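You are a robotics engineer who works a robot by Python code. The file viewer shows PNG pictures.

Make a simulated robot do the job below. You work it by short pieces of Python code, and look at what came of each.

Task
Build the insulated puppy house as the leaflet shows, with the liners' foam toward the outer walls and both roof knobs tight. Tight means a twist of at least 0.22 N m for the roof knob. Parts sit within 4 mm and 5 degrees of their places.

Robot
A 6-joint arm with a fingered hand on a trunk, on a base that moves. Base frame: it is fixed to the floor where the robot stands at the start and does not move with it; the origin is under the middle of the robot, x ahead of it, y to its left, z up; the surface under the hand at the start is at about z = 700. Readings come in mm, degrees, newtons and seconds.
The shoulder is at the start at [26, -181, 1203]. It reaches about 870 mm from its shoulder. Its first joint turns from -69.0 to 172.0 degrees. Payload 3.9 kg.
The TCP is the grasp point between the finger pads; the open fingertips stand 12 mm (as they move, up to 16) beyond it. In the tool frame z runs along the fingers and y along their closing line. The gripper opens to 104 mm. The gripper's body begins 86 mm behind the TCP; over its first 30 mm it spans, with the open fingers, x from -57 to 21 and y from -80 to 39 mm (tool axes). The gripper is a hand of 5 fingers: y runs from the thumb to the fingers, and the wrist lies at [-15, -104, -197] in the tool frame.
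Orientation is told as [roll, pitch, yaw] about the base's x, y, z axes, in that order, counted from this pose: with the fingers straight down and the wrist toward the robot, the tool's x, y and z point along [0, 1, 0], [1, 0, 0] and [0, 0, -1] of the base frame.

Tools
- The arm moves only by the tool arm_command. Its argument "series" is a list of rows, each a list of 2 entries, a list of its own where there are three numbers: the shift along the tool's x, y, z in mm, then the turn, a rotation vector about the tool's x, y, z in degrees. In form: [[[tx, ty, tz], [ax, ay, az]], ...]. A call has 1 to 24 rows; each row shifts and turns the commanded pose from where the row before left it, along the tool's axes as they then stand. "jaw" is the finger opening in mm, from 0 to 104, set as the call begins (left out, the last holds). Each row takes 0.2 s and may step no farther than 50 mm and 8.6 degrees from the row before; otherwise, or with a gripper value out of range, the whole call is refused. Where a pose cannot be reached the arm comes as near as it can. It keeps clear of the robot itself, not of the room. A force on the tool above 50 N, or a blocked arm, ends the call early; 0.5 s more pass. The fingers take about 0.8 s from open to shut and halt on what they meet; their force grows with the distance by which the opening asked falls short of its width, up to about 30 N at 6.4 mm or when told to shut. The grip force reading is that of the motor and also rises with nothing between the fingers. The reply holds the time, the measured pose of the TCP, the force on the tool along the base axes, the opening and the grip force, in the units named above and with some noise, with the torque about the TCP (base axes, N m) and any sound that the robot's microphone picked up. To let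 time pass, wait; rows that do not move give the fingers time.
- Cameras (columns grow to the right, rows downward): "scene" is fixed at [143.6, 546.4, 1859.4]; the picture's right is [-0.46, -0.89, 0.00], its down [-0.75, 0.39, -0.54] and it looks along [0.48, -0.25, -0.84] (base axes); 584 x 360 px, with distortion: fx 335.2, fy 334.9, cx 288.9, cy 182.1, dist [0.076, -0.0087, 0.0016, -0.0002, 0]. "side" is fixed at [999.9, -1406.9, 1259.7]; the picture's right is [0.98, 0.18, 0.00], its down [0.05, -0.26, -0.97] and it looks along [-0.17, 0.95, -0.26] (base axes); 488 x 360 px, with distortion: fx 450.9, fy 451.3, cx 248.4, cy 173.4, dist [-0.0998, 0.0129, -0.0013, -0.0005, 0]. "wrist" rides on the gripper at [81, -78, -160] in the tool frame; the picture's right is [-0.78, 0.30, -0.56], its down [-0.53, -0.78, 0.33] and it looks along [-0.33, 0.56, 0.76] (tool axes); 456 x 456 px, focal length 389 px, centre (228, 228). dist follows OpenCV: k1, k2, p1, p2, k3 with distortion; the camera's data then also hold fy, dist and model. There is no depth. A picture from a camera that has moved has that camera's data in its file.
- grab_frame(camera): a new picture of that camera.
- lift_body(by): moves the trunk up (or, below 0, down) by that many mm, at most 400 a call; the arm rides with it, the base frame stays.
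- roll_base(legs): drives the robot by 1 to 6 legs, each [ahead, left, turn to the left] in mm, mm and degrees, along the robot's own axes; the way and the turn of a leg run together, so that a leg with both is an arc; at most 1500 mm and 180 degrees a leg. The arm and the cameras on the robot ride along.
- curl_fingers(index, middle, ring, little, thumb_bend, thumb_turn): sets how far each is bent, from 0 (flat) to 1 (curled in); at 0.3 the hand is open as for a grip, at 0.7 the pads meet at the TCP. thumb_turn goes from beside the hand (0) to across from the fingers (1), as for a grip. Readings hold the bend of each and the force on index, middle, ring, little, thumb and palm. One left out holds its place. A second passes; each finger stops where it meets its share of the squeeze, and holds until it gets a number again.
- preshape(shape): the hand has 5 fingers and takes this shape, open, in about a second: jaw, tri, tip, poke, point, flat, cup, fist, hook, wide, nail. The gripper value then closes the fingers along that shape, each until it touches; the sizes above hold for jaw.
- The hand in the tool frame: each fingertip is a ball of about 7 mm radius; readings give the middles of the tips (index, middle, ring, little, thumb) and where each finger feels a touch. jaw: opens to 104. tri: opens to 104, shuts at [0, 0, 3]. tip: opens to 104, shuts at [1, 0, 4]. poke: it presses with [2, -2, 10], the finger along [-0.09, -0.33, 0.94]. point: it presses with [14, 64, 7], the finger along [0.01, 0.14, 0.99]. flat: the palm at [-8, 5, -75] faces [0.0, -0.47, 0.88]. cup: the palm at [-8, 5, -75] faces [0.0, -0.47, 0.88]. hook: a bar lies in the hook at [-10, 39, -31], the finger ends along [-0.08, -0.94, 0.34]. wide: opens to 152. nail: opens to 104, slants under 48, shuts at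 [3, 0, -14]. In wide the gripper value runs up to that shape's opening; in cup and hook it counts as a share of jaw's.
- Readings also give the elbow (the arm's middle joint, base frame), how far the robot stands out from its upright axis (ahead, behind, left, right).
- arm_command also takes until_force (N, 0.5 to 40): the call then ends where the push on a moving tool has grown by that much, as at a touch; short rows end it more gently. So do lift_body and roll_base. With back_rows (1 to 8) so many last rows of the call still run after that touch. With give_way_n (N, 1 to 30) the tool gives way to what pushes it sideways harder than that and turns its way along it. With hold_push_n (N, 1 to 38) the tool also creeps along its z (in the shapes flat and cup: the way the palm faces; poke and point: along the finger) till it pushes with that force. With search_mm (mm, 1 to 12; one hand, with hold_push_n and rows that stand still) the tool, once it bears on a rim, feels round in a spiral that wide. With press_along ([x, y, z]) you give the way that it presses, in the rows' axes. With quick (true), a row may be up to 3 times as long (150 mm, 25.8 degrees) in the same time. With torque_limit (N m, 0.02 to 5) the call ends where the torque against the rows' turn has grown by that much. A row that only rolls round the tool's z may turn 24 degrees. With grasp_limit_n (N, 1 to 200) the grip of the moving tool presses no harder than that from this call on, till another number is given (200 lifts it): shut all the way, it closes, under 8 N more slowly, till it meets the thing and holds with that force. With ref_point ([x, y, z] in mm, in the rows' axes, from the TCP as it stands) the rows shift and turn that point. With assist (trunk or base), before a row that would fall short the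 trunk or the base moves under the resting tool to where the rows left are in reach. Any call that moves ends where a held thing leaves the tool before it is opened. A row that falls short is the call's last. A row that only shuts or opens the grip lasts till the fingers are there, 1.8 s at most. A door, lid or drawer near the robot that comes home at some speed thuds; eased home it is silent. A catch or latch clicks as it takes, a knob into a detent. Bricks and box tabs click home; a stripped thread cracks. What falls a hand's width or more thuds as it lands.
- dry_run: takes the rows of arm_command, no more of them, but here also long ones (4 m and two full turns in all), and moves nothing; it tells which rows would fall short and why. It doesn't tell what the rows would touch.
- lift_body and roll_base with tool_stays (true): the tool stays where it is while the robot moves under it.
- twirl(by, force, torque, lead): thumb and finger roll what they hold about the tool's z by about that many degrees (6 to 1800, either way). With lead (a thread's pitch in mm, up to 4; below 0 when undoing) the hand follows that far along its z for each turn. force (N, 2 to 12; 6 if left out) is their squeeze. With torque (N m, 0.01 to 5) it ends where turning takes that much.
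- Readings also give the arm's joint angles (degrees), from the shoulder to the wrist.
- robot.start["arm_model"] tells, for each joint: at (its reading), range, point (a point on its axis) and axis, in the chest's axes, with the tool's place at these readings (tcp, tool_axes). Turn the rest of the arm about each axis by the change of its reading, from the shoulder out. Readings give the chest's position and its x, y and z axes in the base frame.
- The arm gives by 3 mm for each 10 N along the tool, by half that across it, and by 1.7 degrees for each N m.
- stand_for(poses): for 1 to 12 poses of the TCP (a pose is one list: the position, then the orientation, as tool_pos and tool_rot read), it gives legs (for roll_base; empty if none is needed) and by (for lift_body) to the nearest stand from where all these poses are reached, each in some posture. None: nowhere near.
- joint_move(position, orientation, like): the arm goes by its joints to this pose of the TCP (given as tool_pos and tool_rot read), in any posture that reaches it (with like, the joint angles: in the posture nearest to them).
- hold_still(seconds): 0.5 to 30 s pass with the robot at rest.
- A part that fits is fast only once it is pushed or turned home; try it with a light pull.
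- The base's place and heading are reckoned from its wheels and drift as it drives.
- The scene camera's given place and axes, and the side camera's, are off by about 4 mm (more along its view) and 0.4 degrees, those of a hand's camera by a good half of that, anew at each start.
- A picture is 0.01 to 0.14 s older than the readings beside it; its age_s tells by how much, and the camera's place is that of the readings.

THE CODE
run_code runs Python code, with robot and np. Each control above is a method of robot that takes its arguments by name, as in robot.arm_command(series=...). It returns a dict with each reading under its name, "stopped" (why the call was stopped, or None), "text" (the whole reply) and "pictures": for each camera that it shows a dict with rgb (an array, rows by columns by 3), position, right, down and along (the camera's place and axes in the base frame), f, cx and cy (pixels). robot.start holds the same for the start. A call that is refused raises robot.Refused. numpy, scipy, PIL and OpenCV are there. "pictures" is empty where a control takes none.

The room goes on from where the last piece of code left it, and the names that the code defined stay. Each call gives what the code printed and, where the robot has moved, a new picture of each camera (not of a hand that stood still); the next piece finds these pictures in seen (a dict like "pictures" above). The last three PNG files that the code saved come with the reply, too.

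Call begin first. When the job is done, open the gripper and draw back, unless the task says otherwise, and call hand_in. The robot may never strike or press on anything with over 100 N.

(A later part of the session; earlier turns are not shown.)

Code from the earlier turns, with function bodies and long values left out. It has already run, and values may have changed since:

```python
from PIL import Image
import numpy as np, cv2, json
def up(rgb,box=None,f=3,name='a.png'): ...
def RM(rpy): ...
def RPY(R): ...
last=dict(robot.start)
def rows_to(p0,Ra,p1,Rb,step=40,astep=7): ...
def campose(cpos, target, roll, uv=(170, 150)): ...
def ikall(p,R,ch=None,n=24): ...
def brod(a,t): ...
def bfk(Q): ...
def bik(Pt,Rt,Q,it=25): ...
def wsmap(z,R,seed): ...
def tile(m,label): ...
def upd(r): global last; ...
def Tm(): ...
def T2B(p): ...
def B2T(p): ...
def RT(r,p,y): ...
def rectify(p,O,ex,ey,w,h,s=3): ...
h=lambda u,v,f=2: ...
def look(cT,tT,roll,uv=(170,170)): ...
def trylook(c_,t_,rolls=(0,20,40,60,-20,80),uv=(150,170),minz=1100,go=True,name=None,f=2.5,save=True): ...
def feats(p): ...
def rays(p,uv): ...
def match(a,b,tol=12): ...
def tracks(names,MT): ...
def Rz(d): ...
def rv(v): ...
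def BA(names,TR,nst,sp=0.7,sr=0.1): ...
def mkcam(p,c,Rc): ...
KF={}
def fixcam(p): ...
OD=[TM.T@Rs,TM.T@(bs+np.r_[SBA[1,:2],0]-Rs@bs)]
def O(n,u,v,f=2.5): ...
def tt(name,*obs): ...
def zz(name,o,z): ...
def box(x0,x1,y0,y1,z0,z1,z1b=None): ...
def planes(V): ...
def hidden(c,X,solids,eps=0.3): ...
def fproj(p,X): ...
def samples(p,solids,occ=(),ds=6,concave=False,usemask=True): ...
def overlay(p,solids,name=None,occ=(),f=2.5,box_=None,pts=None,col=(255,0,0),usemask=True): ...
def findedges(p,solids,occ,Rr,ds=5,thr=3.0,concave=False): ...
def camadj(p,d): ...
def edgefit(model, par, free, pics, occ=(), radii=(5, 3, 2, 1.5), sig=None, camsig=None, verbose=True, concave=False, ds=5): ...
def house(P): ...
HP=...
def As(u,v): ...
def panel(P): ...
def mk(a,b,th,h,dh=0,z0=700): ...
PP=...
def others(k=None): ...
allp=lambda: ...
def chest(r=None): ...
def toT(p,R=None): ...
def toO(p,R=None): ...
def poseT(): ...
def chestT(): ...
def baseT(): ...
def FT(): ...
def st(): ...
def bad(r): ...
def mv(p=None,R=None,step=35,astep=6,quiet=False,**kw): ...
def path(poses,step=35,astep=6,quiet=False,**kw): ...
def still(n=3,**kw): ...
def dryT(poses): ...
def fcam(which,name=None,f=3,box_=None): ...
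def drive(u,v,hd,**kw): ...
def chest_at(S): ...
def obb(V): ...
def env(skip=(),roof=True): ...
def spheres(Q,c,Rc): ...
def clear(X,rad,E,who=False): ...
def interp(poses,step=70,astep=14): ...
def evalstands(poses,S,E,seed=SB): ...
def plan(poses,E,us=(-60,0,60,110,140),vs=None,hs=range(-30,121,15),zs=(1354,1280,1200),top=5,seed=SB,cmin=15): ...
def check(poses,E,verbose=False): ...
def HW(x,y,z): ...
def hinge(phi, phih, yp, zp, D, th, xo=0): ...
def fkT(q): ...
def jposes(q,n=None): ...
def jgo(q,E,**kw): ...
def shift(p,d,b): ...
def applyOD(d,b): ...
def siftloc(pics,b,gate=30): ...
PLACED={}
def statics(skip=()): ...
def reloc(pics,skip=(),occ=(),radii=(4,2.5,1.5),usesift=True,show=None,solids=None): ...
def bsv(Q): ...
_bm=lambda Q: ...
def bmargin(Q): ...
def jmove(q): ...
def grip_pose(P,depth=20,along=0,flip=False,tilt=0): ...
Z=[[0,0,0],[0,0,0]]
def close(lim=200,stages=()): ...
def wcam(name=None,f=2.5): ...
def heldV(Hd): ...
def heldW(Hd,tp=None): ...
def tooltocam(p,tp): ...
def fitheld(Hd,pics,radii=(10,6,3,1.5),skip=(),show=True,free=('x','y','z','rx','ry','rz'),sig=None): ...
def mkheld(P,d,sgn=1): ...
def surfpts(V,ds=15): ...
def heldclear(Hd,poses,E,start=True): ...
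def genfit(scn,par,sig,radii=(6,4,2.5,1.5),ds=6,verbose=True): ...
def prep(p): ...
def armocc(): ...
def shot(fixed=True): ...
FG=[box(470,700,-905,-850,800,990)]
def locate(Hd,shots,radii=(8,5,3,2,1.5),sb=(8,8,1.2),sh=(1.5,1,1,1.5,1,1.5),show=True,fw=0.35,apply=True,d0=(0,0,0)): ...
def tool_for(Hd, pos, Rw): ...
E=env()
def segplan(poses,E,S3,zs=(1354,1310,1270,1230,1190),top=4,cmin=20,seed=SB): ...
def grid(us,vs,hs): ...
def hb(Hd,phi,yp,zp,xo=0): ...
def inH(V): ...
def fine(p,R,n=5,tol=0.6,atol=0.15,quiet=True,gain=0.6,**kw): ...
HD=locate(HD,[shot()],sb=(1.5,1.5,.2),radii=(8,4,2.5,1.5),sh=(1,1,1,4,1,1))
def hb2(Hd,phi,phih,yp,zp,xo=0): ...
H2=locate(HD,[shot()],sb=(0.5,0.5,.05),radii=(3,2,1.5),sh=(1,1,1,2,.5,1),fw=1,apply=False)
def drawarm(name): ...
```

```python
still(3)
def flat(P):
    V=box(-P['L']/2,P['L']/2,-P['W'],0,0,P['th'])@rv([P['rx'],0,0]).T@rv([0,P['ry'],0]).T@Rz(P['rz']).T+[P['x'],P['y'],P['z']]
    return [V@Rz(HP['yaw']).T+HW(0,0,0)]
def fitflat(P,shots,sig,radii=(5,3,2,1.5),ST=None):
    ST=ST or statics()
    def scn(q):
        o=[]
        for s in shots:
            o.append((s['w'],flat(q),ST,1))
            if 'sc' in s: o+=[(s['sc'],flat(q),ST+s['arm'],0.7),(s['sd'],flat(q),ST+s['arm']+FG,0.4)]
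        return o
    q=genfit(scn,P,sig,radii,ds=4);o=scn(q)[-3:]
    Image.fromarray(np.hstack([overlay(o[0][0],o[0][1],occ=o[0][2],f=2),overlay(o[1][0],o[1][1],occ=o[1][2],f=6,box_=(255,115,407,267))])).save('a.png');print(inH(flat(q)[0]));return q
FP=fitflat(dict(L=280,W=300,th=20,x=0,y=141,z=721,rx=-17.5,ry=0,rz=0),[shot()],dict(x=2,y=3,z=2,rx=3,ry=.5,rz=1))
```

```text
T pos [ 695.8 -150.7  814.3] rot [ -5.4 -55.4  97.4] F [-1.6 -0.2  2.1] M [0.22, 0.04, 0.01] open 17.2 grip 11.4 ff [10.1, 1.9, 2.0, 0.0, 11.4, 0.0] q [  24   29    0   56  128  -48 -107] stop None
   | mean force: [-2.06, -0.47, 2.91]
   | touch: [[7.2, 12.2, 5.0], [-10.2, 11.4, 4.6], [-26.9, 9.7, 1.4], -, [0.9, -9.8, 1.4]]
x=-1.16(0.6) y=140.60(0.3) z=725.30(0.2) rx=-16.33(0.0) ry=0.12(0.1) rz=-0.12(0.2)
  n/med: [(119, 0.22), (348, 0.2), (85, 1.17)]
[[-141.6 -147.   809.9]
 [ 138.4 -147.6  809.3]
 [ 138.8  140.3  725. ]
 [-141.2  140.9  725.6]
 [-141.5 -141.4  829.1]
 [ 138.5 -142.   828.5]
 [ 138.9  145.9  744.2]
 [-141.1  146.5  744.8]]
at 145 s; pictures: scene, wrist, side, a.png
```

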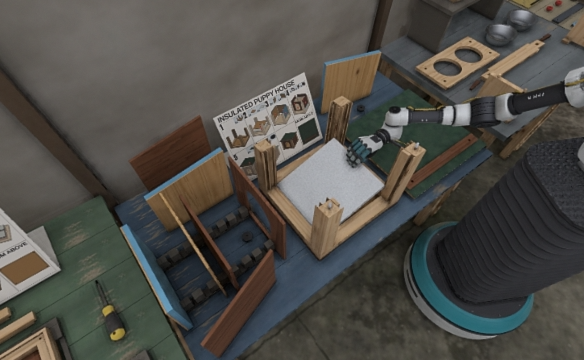

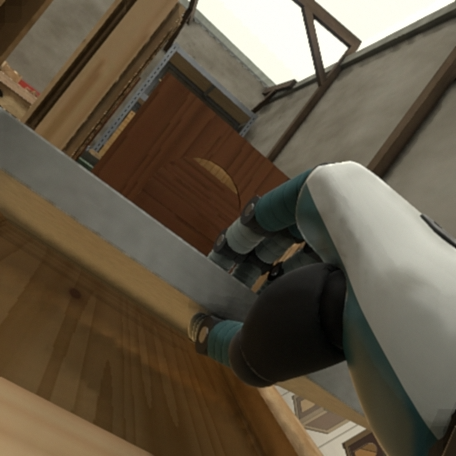

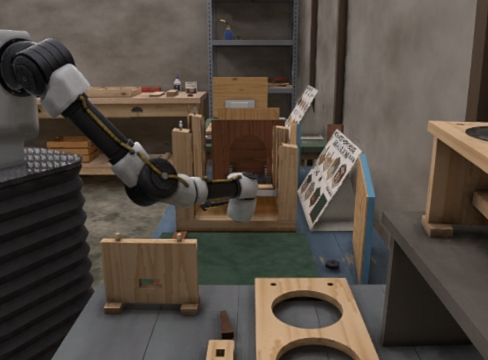

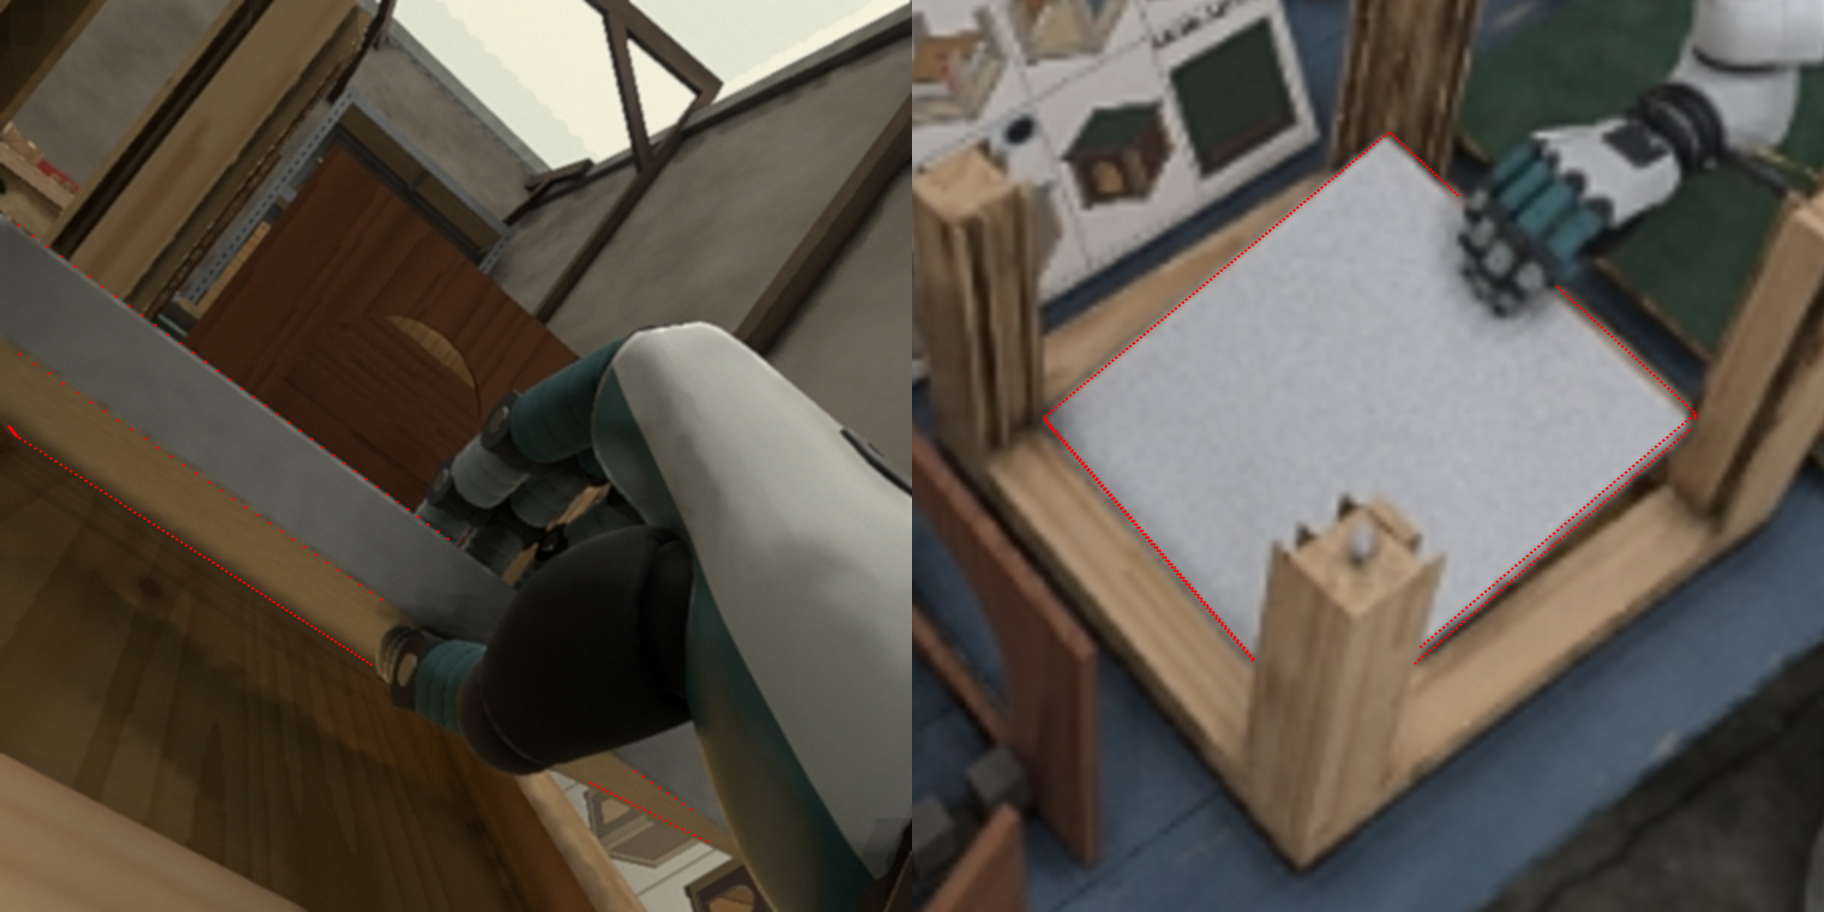

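```python
def rel(d,step=3,**kw):
    p,R=poseT();rows=rows_to(p,R,p+np.array(d,float),R,step,3)
    for i in range(0,len(rows),21):
        r=upd(robot.arm_command(series=rows[i:i+21]+([Z]*3 if i+21>=len(rows) else []),**kw))
        if bad(r): break
    p,R=poseT();mf=[l for l in r['text'].split('\n') if l.startswith('mean force')]
    F=OD[0]@np.array(eval(mf[0].split(':')[1])) if mf else FT()[0]
    print('H',inH(p),'rot',RPY(R),'F',F,'M',np.round(FT()[1],2).tolist(),'op',r['opening'],'ff',r['finger forces'],(r['stopped'] or '')[:40]);return F
rel([-1.5,3,0],until_force=6)
rel([0,0,-6],until_force=6)
rel([0,-1,-6],until_force=6)
None
```

```text
H [  -1.2 -126.7  814.3] rot [ -5.4 -55.3  97.3] F [-0.7 -3.8  4. ] M [0.21, 0.01, -0.01] op 17.4 ff [10.2, 2.0, 1.7, 0.1, 12.1, 0.0] 
H [  -1.2 -127.   813.8] rot [ -5.4 -55.3  97.4] F [-0.9 -1.6  3.7] M [0.24, 0.01, -0.01] op 17.4 ff [10.4, 2.2, 2.0, 0.0, 12.0, 0.0] stopped in row 3: the force on the tool 
H [  -3.6 -127.2  812.6] rot [ -5.6 -55.5  97.6] F [-0.5 -1.4  3.9] M [0.28, 0.05, 0.02] op 17.5 ff [10.4, 2.3, 2.1, 0.0, 11.7, 0.0] stopped in row 4: the force on the tool
at 148 s; pictures: scene, wrist, side
```

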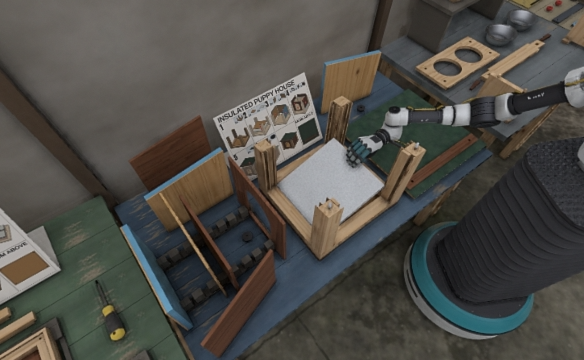

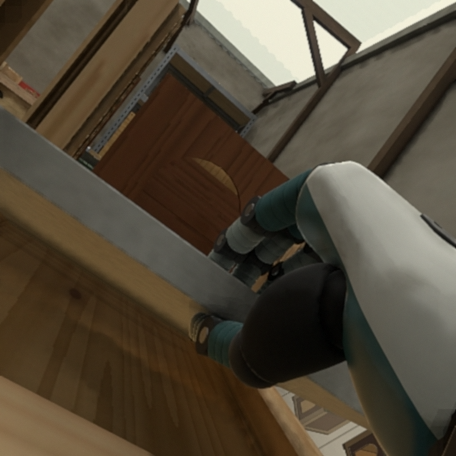

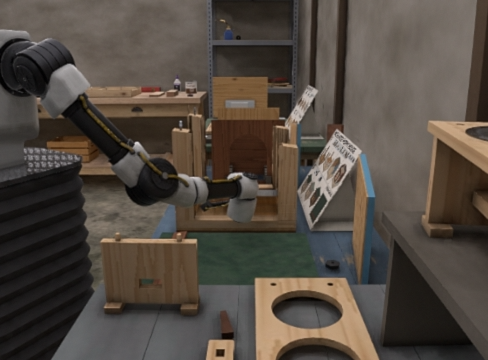

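```python
rel([0,0,4],until_force=6)
for d in (2,2,2,2,2): 
    F=rel([d,0,0],until_force=5)
    if F[0]<-3.5: break
for d in (-2,)*7:
    F=rel([d,0,0],until_force=5)
    if F[0]>3.5: break
```

```text
H [  -1.8 -125.6  815.8] rot [ -5.4 -55.7  97.5] F [-0.2  0.1  0.6] M [0.17, 0.02, 0.02] op 17.5 ff [8.8, 1.6, 1.6, 0.1, 11.7, 0.0] 
H [   0.3 -124.8  814.9] rot [ -5.4 -55.7  97.5] F [-0.5 -0.2  0.6] M [0.16, 0.04, 0.02] op 17.5 ff [8.9, 1.7, 1.7, 0.1, 11.9, 0.1] 
H [   0.9 -124.7  816.8] rot [ -5.4 -55.7  97.6] F [-1.8 -1.3  0.6] M [0.16, 0.03, 0.05] op 17.5 ff [9.1, 1.7, 1.5, 0.0, 12.1, 0.0] 
H [   3.6 -126.2  816.3] rot [ -5.3 -55.7  97.4] F [-3.9 -3.5  1.5] M [0.16, 0.02, 0.07] op 17.2 ff [8.9, 1.6, 1.5, 0.0, 12.1, 0.0] 
H [   2.4 -125.9  817.1] rot [ -5.4 -55.6  97.5] F [-1.5 -2.8  1.1] M [0.18, 0.02, 0.02] op 17.2 ff [9.0, 1.7, 1.5, 0.0, 11.8, 0.0] 
H [   1.  -124.4  815.3] rot [ -5.3 -55.7  97.4] F [-0.2 -2.2  1.1] M [0.19, 0.08, -0.01] op 16.9 ff [9.3, 1.9, 1.1, 0.0, 11.9, 0.0] 
H [  -1.8 -125.1  815.8] rot [ -5.3 -55.8  97.3] F [-0.  -0.7  0.7] M [0.17, 0.05, -0.01] op 16.7 ff [9.2, 2.0, 1.1, 0.1, 11.7, 0.1] 
H [  -2.6 -125.6  817.1] rot [ -5.3 -55.8  97.3] F [ 0.7 -1.   0.7] M [0.19, 0.07, -0.03] op 16.6 ff [9.2, 2.0, 1.1, 0.0, 11.9, 0.0] 
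H [  -4.4 -125.8  815.9] rot [ -5.3 -55.8  97.2] F [ 1.4 -1.1  0.9] M [0.18, 0.07, -0.03] op 16.6 ff [9.2, 2.0, 1.1, 0.0, 11.9, 0.1] 
H [  -6.9 -125.4  816.1] rot [ -5.4 -55.7  97.2] F [ 3.  -2.7  1.5] M [0.16, 0.04, 0.0] op 17.5 ff [9.0, 2.1, 1.0, 0.0, 11.9, 0.0] 
H [  -6.5 -127.2  816. ] rot [ -5.4 -55.7  97.2] F [ 3.2 -3.1  1.5] M [0.17, 0.04, -0.03] op 17.6 ff [9.1, 2.1, 0.8, 0.1, 11.8, 0.0]
at 160 s; pictures: scene, wrist, side
```

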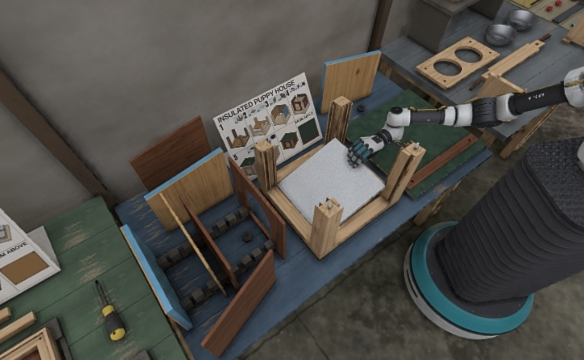

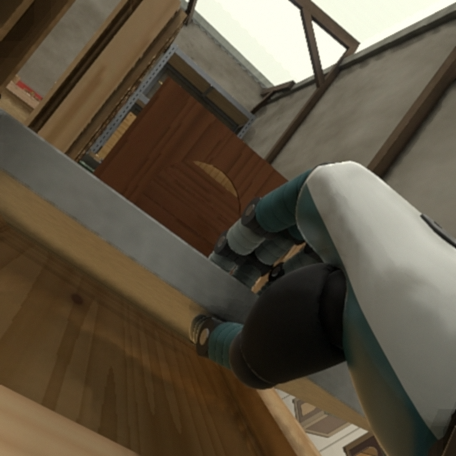

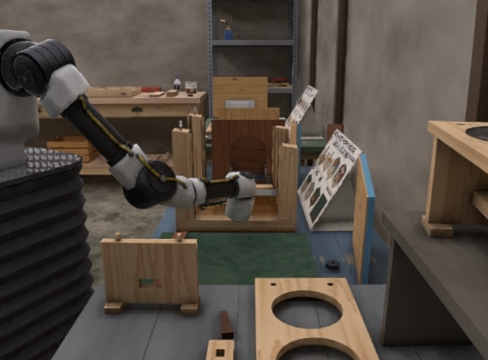

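```python
rel([5,0,0],until_force=5)
for d in (-2,)*7:
    F=rel([0,d,0],until_force=4)
    if F[1]>3: break
```

```text
H [  -4.8 -126.4  814.4] rot [ -5.3 -55.6  97.3] F [ 1.3 -2.6  1.1] M [0.15, 0.03, -0.03] op 17.6 ff [8.9, 2.2, 1.0, 0.1, 11.8, 0.0] 
H [  -4.1 -126.7  814.9] rot [ -5.3 -55.6  97.3] F [0.  0.3 0.5] M [0.13, 0.05, -0.01] op 17.6 ff [8.6, 1.6, 1.1, 0.0, 11.1, 0.0] 
H [  -5.1 -128.9  816.8] rot [ -5.4 -55.7  97.5] F [-0.4  3.4 -0.5] M [0.17, 0.01, 0.04] op 17.6 ff [8.4, 1.8, 1.2, 0.0, 11.0, 0.0]
at 163 s; pictures: scene, wrist, side
```

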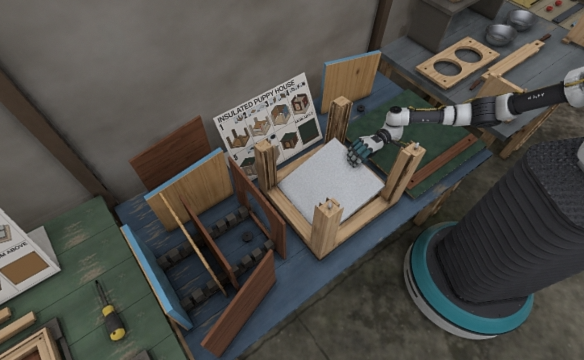

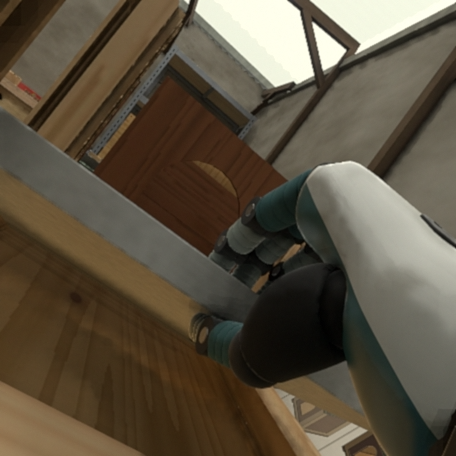

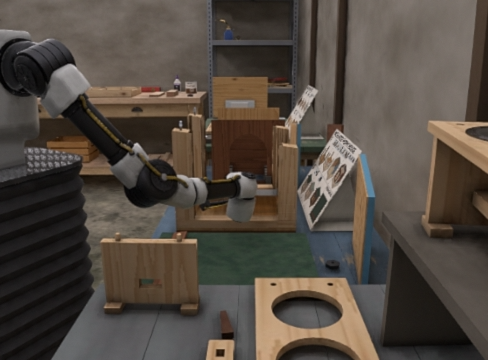

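```python
def toH(h_,n=3,tol=0.7,**kw):
    for i in range(n):
        d=HW(*h_)-poseT()[0]
        if np.linalg.norm(d)<tol and i: break
        F=rel(d*(1 if i==0 else 0.8),**kw)
    return F
toH([-1,-126.5,818],until_force=5);print('probe')
for d in (-2,)*4:
    F=rel([0,d,0],until_force=4)
    if F[1]>2.5: break
toH([2,-126.5,818],until_force=5);print('probe')
for d in (-2,)*4:
    F=rel([0,d,0],until_force=4)
    if F[1]>2.5: break
```

```text
H [  -3.  -127.2  817.9] rot [ -5.3 -55.6  97.5] F [-3.1  1.3 -0.5] M [0.14, 0.0, 0.02] op 17.5 ff [8.5, 2.0, 1.3, 0.0, 11.7, 0.0] 
H [  -2.1 -127.   816.7] rot [ -5.4 -55.7  97.6] F [-4.2  2.  -0.2] M [0.16, 0.0, 0.03] op 17.5 ff [8.5, 2.0, 1.4, 0.0, 11.6, 0.0] 
H [   0.3 -125.3  818. ] rot [ -5.5 -55.6  97.4] F [-2.2  0.5 -0.2] M [0.12, 0.03, 0.07] op 17.5 ff [8.7, 2.0, 1.4, 0.1, 12.2, 0.0] 
probe
H [  -0.4 -128.3  818.4] rot [ -5.2 -55.6  97.3] F [-2.7  1.4 -0.2] M [0.16, 0.0, 0.07] op 17.5 ff [8.6, 2.0, 1.5, 0.1, 11.8, 0.1] 
H [   0.  -130.6  819.2] rot [ -5.1 -55.6  97.3] F [-3.   1.6  0.5] M [0.18, -0.0, 0.07] op 17.6 ff [8.9, 2.0, 1.4, 0.0, 11.6, 0.0] 
H [  -0.1 -132.7  818.9] rot [ -5.2 -55.7  97.3] F [-2.5  1.8 -0.1] M [0.11, 0.03, 0.05] op 17.6 ff [8.7, 2.0, 1.5, 0.0, 11.7, 0.0] 
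H [   1.1 -134.4  820.1] rot [ -5.3 -55.5  97.4] F [-3.2  1.6 -0.3] M [0.12, 0.01, 0.04] op 17.5 ff [8.2, 1.9, 1.5, 0.0, 11.5, 0.0] 
H [   2.1 -132.4  816.7] rot [ -5.3 -55.5  97.4] F [-1.7  0.7  1. ] M [0.11, -0.0, 0.02] op 17.6 ff [8.4, 2.2, 1.6, 0.0, 11.5, 0.0] stopped in row 4: the force on the tool 
H [   0.5 -125.6  819.3] rot [ -5.3 -55.6  97.4] F [-1.4 -0.8  0. ] M [0.15, 0.06, 0.02] op 17.4 ff [7.9, 2.1, 1.2, 0.1, 11.1, 0.1] 
H [   0.3 -127.1  819.7] rot [ -5.3 -55.6  97.4] F [-1.5 -0.2  1. ] M [0.13, 0.02, 0.0] op 17.4 ff [8.0, 2.2, 1.4, 0.1, 10.6, 0.1] 
probe
H [  -0.1 -127.7  818.4] rot [ -5.3 -55.6  97.4] F [-2.5  1.1  0.8] M [0.11, 0.08, 0.02] op 17.4 ff [7.9, 2.2, 1.4, 0.0, 10.5, 0.1] 
H [   1.  -129.8  819.7] rot [ -5.3 -55.7  97.3] F [-3.7  1.6  0.5] M [0.13, -0.01, -0.02] op 17.3 ff [8.0, 2.1, 1.5, 0.1, 10.3, 0.0] 
H [   1.4 -131.5  819. ] rot [ -5.2 -55.7  97.3] F [-3.7  2.1 -0. ] M [0.15, 0.0, 0.04] op 17.3 ff [8.3, 2.1, 1.7, 0.0, 10.9, 0.0] 
H [   0.6 -134.1  818. ] rot [ -5.3 -55.7  97.3] F [-4.   2.1 -0. ] M [0.16, -0.01, 0.06] op 17.0 ff [8.3, 2.0, 1.8, 0.0, 11.0, 0.1]
at 177 s; pictures: scene, wrist, side
```

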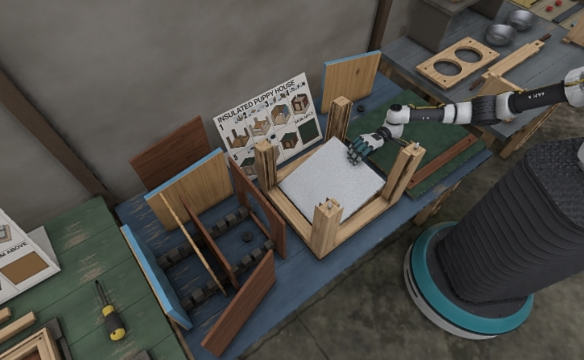

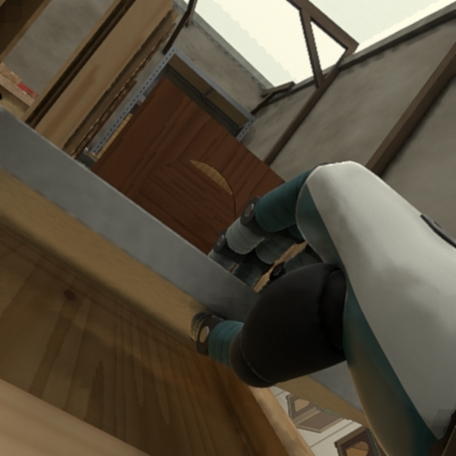

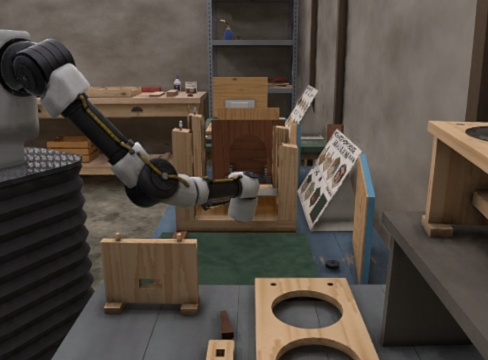

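```python
rel([-1.5,0,0],until_force=5)
for i in range(6):
    F=rel([0,0,-6],until_force=5)
    if last['stopped'] or abs(F[1])>4: break
up(wcam()['rgb'],None,2,'a.png');None
```

```text
H [   0.6 -134.6  820.8] rot [ -5.4 -55.6  97.3] F [-1.5  1.1 -0.3] M [0.17, 0.01, 0.03] op 17.0 ff [8.3, 1.8, 1.7, 0.0, 11.5, 0.1] 
H [   0.1 -135.4  812.7] rot [ -5.5 -55.7  97.5] F [-0.7  0.   0.6] M [0.19, 0.05, 0.02] op 17.3 ff [9.4, 2.3, 1.9, 0.1, 11.8, 0.0] 
H [   0.4 -134.9  807.9] rot [ -5.6 -55.8  97.4] F [-1.7  0.6  2.9] M [0.26, 0.02, -0.02] op 16.7 ff [10.1, 2.5, 2.2, 0.0, 12.3, 0.0] 
H [   1.6 -135.7  801.2] rot [ -5.5 -55.9  97.6] F [-1.3  1.7  3. ] M [0.33, 0.01, -0.01] op 16.7 ff [10.8, 2.8, 2.4, 0.0, 12.7, 0.0] 
H [   0.7 -136.4  796.6] rot [ -5.7 -56.1  97.7] F [-1.6  2.   3.4] M [0.35, -0.01, -0.01] op 16.7 ff [11.3, 3.0, 2.5, 0.1, 13.3, 0.0] 
H [   0.8 -135.5  788.8] rot [ -5.7 -56.2  97.5] F [-2.7  0.4  3. ] M [0.43, -0.01, 0.0] op 16.7 ff [11.6, 3.3, 2.6, 0.0, 14.5, 0.1] 
H [   2.  -136.2  783.3] rot [ -5.6 -56.2  97.6] F [-2.3  0.4  3.4] M [0.48, 0.02, -0.02] op 16.7 ff [12.3, 3.6, 2.7, 0.0, 15.4, 0.1]
at 186 s; pictures: scene, wrist, side, a.png
```

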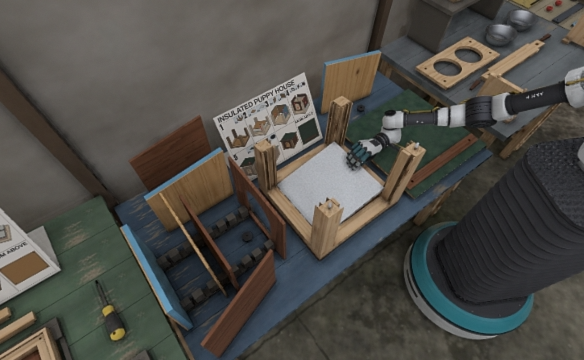

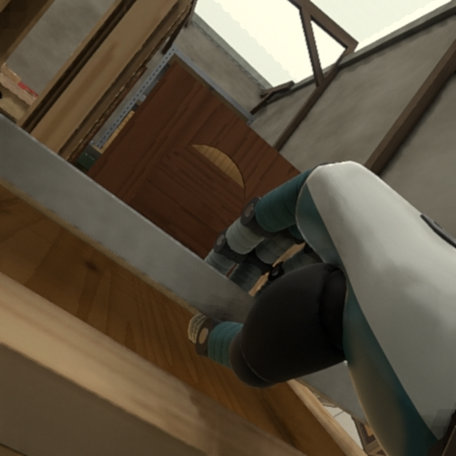

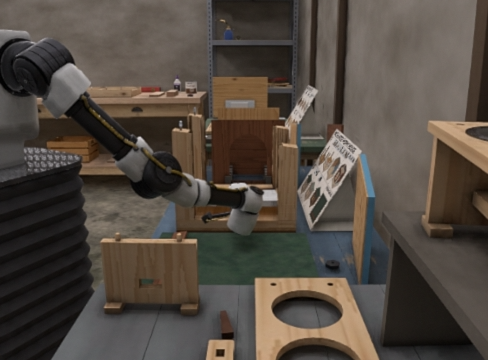

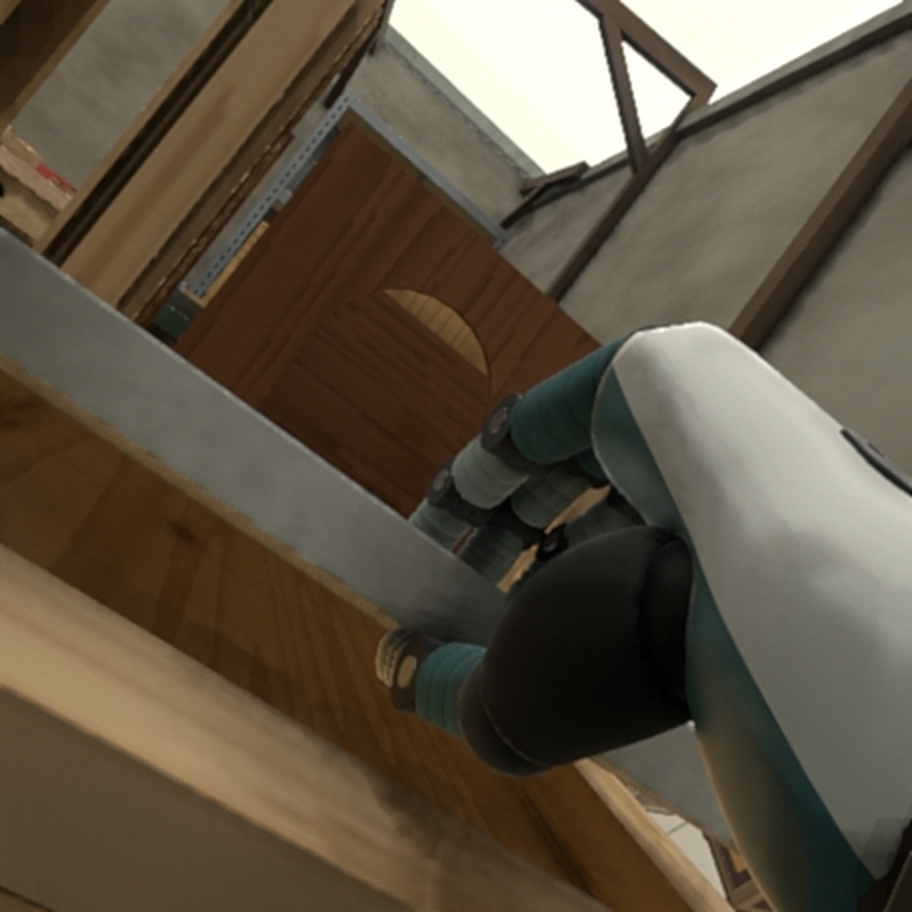

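```python
rel([-1,0,0],until_force=6)
upd(robot.arm_command(series=[Z]*3,jaw=24));st()
upd(robot.arm_command(series=[Z]*3,jaw=34));st()
rel([0,-35,2],step=3,until_force=8)
print(last['text'][-300:])
up(wcam()['rgb'],None,2,'a.png');fcam('scene','b.png',5,(230,100,430,270));None
```

```text
H [   0.2 -136.1  782.8] rot [ -5.5 -56.   97.4] F [-0.9 -0.7  2. ] M [0.41, 0.0, 0.0] op 16.9 ff [11.6, 3.0, 2.3, 0.1, 15.7, 0.1] 
T pos [ 698.6 -159.8  782.6] rot [ -5.4 -55.6  97.3] F [-1.8  0.2  0.7] M [-0.01, -0.02, 0.0] open 24.7 grip 0.0 ff [0.0, 0.0, 0.0, 0.0, 0.2, 0.0] q [  28   28    0   43  132  -55 -116] stop None
   | mean force: [-0.02, -0.2, 0.16]
T pos [ 698.5 -159.7  782.6] rot [ -5.4 -55.6  97.3] F [ 0.7  0.5 -0.5] M [0.0, 0.04, 0.0] open 34.6 grip 0.0 ff [0.0, 0.1, 0.0, 0.0, 0.2, 0.0] q [  28   28    0   43  132  -55 -116] stop None
   | mean force: [0.08, 0.09, -0.01]
H [  -0.8 -170.   784. ] rot [ -5.4 -55.6  97.3] F [ 0.1 -0.3  0.4] M [-0.02, 0.03, -0.02] op 34.4 ff [0.0, 0.0, 0.0, 0.0, 0.0, 0.1] 
 about the tool's z of: [40.0, -30.0]
trunk travel left (down, up): [-336.0, 121.0]
robot x, y, heading: [202.2, -514.6, 68.7]
stands out: [612.0, 311.0, 284.0, 517.0]
chest position: [198.3, -533.9, 1232.8]
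chest axes: [[0.3674, 0.9292, -0.0408], [-0.9299, 0.3678, 0.0033], [0.0181, 0.0367, 0.9992]]
at 194 s; pictures: scene, wrist, side, a.png, b.png
```

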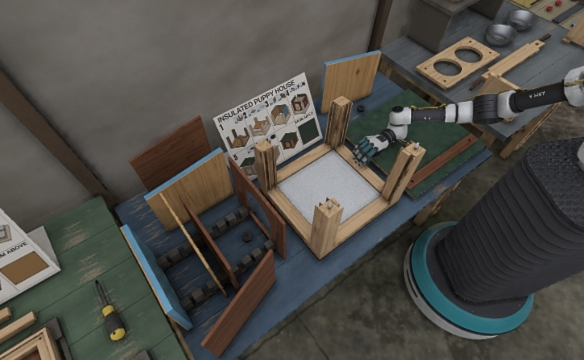

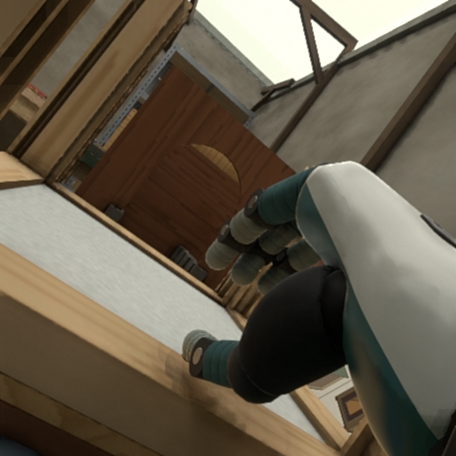

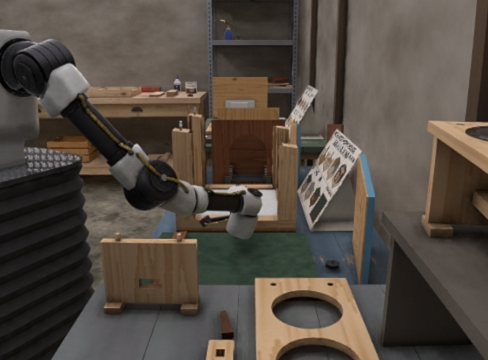

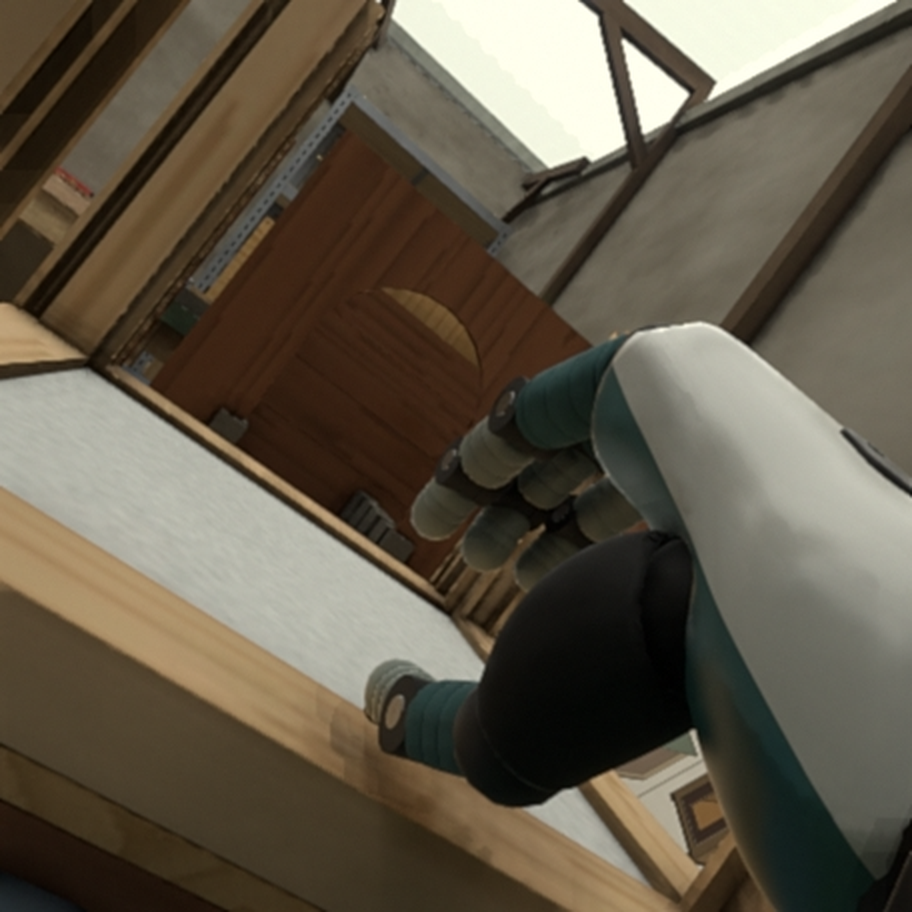

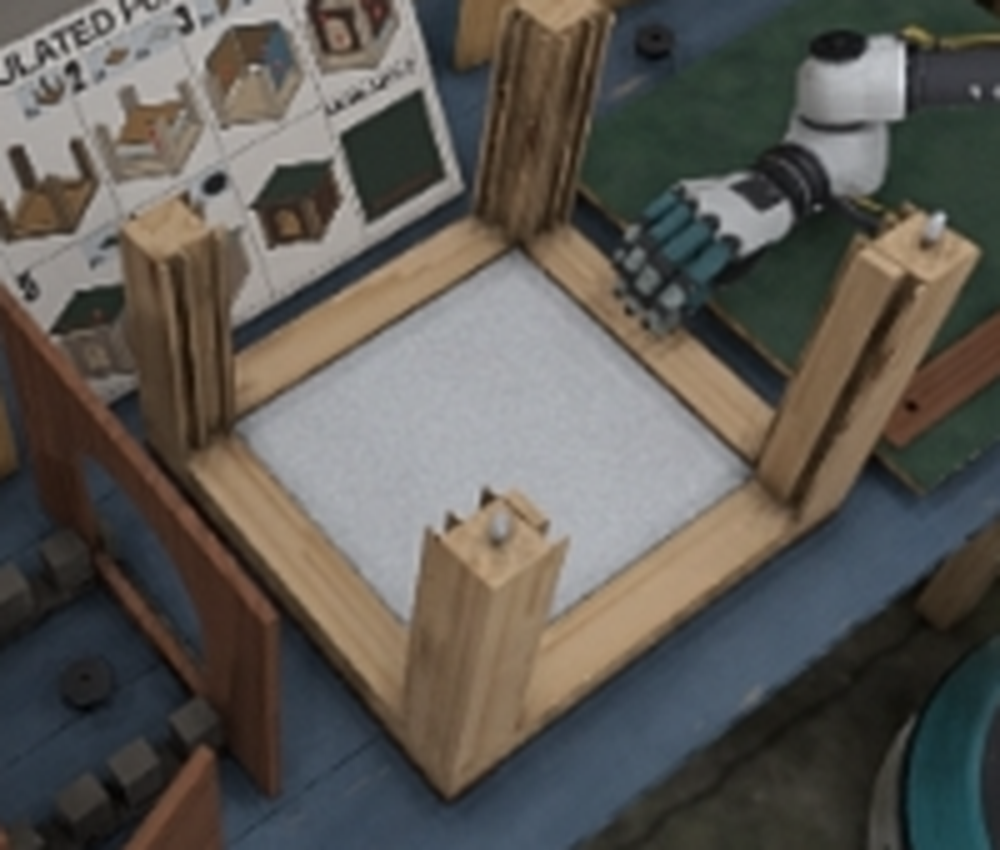

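```python
PLACED['foam']=flat(dict(L=280,W=300,th=20,x=0,y=150,z=720.5,rx=0,ry=0,rz=0))[0]
ps_=[(HW(0,-150,900),RM([0,-50,93])),(HW(0,-80,1040),RM([0,-20,90])),(HW(0,-80,1120),RM([0,-10,85]))]
if check(ps_,E): path(ps_,jaw=104)
upd(robot.lift_body(by=125));st()
def look(cT,tT,roll,uv=(170,170)): return campose(np.array(cT,float),np.array(tT,float),roll,uv)
def trylook(c_,t_,rolls=range(-60,121,15),uv=(150,170),minz=1095,name=None,f=2,E=None,go=True):
    E=E or env();best=None;c,Rc=chestT()
    for roll in rolls:
        p,R=look(c_,t_,roll,uv)
        if p[2]<minz: continue
        q=np.array(last['joint angles'],float)[None];mm=99;cm=999
        for pp,RR in interp([poseT(),(p,R)],60,10):
            q,e=bik((Rc.T@(pp-c))[None],(Rc.T@RR)[None],q,it=8);mm=min(mm,bmargin(q)[0] if e[0]<2 else -99);cm=min(cm,clear(*spheres(q,c[None],Rc[None]),E)[0])
            if mm<2: break
        if mm>2 and cm>20 and (best is None or mm>best[0]+1): best=(mm,p,R,roll)
    if best is None: print('no pose',c_,t_);return None
    print('look',c_,'roll',best[3],'margin',round(best[0]),'tcp',best[1])
    if not go: return best
    mv(best[1],best[2],quiet=True);upd(robot.hold_still(seconds=0.6));w=prep(wcam(name+'.png' if name else None,f))
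    if name: KF[name]=w
    return w
trylook((700,-140,1300),(850,-200,950),name='e0')
trylook((600,-260,1310),(540,-200,1000),name='e1',uv=(130,200))
trylook((650,-420,1330),(720,-500,700),name='e2',uv=(150,200));None
```

```text
check: margin 18 err 0.0 clear 48 ('roof', 9) qend [ 62.  14.   0.  81.  31. -97. -17.]
T pos [ 699.9 -107.7 1121.5] rot [ 0.1 -9.9 85.2] F [-0.2  0.3 -0.5] M [0.01, -0.01, -0.01] open 101.4 grip 0.1 ff [0.0, 0.1, 0.0, 0.1, 0.0, 0.1] q [ 61  15   0  83  32 -98 -16] stop None
T pos [ 698.4 -104.4 1237.7] rot [ 0.2 -9.8 85.1] F [ 0.3 -1.1 -0.6] M [-0.03, -0.01, 0.01] open 101.4 grip 0.1 ff [0.0, 0.0, 0.0, 0.0, 0.0, 0.1] q [ 60  14   0  79  31 -96 -18] stop None
   | out of reach, approached as far as the arm can: row 1
look (700, -140, 1300) roll -60 margin 10 tcp [ 789.  -235.4 1154.4]
no pose (600, -260, 1310) (540, -200, 1000)
no pose (650, -420, 1330) (720, -500, 700)
at 203 s; pictures: scene, wrist, side, e0.png
```

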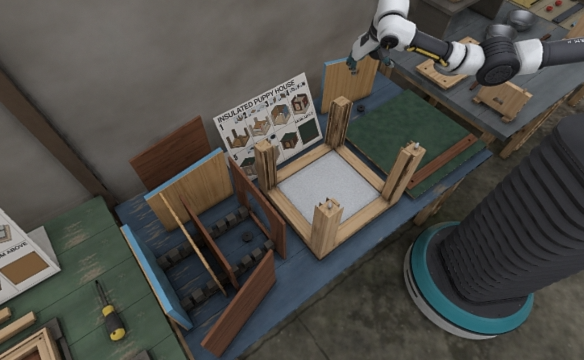

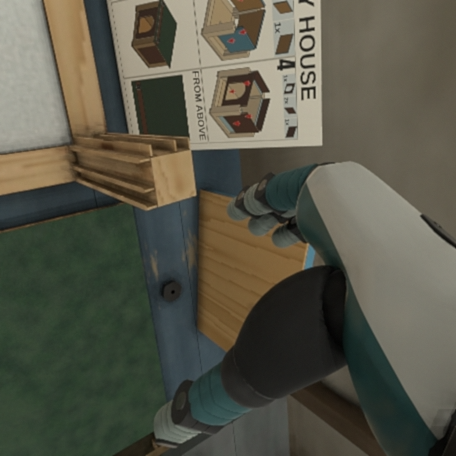

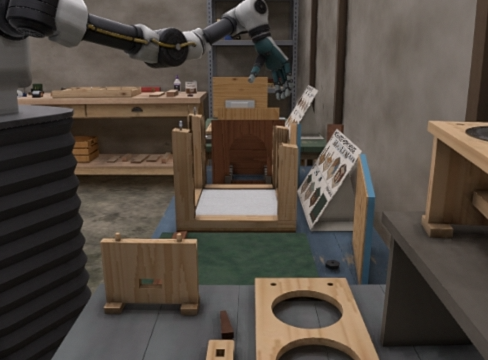

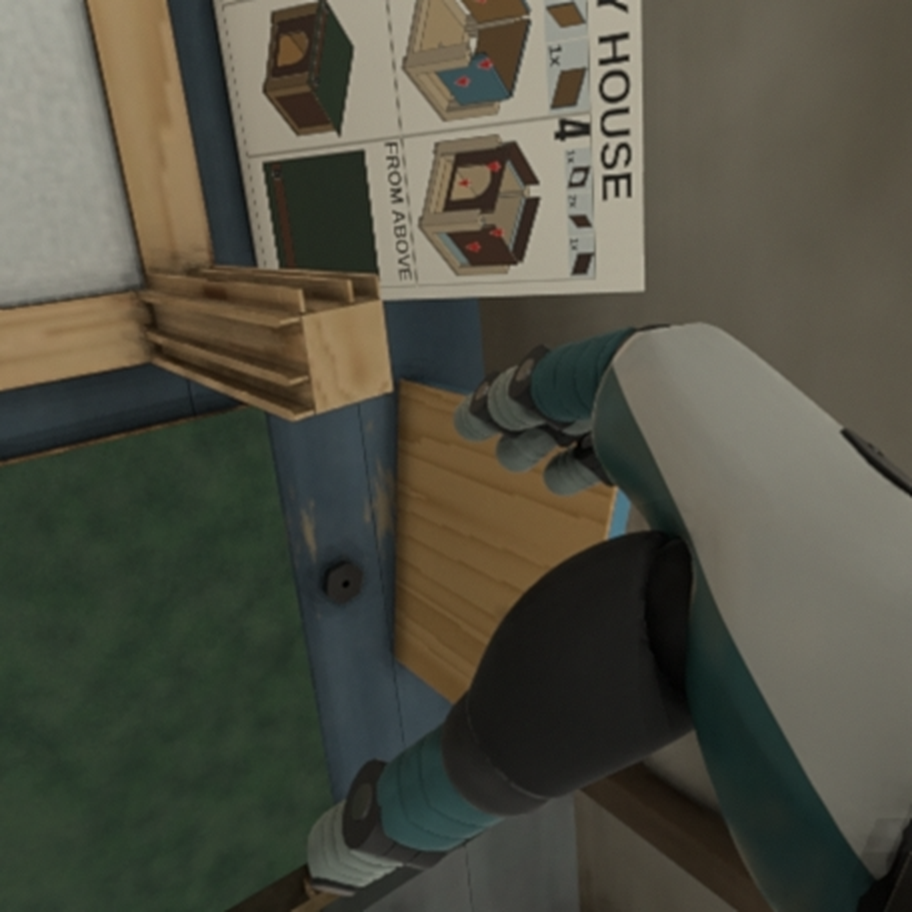

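```python
print(PP['floor']['z0']+PP['floor']['h'])
PP['floor'].update(z0=PP['floor']['z0']+PP['floor']['h']-300,h=300)
gp,gR=grip_pose(PP['floor'],20,flip=True);print(gp,RPY(gR))
E=env(['floor'])
pk=[(gp+[0,0,80],gR),(gp,gR),(gp+[0,0,300],gR)]
plan(pk,E,us=(80,110,140,160),zs=(1354,1320),vs=range(-200,400,30),hs=range(40,110,5),top=6)
```

```text
1014.3079969099506
[731.1 505.5 994.3] [ 0.   0.  90.2]
  stand [ 160.  -20.   75. 1354.] margin 20 clear 78 qend [ 84.  22.   0.  42.  23. -95. -28.]
  stand [ 140.  -80.  100. 1354.] margin 20 clear 76 qend [ 82.  51.   0.  42.  29. -95. -28.]
  stand [ 140.  -20.   80. 1354.] margin 19 clear 76 qend [ 84.  30.   0.  42.  25. -96. -29.]
  stand [ 160.   40.   60. 1354.] margin 19 clear 87 qend [ 85.   9.   0.  43.  23. -96. -30.]
  stand [ 160.  -80.   95. 1354.] margin 19 clear 66 qend [ 81.  44.   0.  45.  28. -96. -26.]
  stand [ 140.  -50.   90. 1354.] margin 19 clear 69 qend [ 82.  40.   0.  44.  28. -96. -28.]
at 203 s; pictures: none, as the robot has not moved
```

```python
E=env()
ps_=[([760,-130,1220],RM([0,0,65]))]
if check(ps_,E) and path(ps_): 
    drive(140,10,70)
    ps_=[(gp+[0,-10,130],RM([0,0,88]))]
    if check(ps_,E): path(ps_,jaw=44)
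    upd(robot.hold_still(seconds=0.6));w,=reloc([wcam()],radii=(8,4,2.5,1.5),show='a.png')
```

```text
check: margin 13 err 0.0 clear 186 ('post-1-1', 3) qend [ 66.  14.   0.  64.  14. -94.  -9.]
T pos [ 757.8 -131.8 1220.4] rot [ 0.  -0.1 65.3] F [-0.4  0.1  0.6] M [0.03, -0.0, 0.0] open 101.4 grip 0.0 ff [0.1, 0.0, 0.0, 0.0, 0.1, 0.0] q [ 65  14   0  66  14 -95  -8] stop None
T pos [ 678.7  511.2 1222.9] rot [-0.1 -0.2 73.8] F [-0.2 -0.1  0.1] M [-0.02, 0.02, 0.01] open 101.4 grip 0.0 ff [0.1, 0.0, 0.0, 0.0, 0.0, 0.0] q [ 66  14   0  65  15 -95  -9] stop None
base [134.8   4.1  70.5]
check: margin 20 err 0.0 clear 118 ('post-11', 3) qend [ 63.  22.   0.  50.  30. -83. -30.]
T pos [ 734.9  496.9 1120.9] rot [ 0.3  0.1 87.9] F [-0.5 -0.  -0.5] M [0.03, 0.03, 0.01] open 44.2 grip 0.0 ff [0.1, 0.0, 0.0, 0.0, 0.0, 0.0] q [ 63  22   0  49  30 -82 -30] stop None
sift [0.0, 0.0, 0.0] n 0 inl 0
x=-1.49(1.3) y=-5.63(1.1) a=0.18(0.1)
  n/med: [(169, 0.46)]
base [133.4  -1.6  70.6]
at 212 s; pictures: scene, wrist, side, a.png
```

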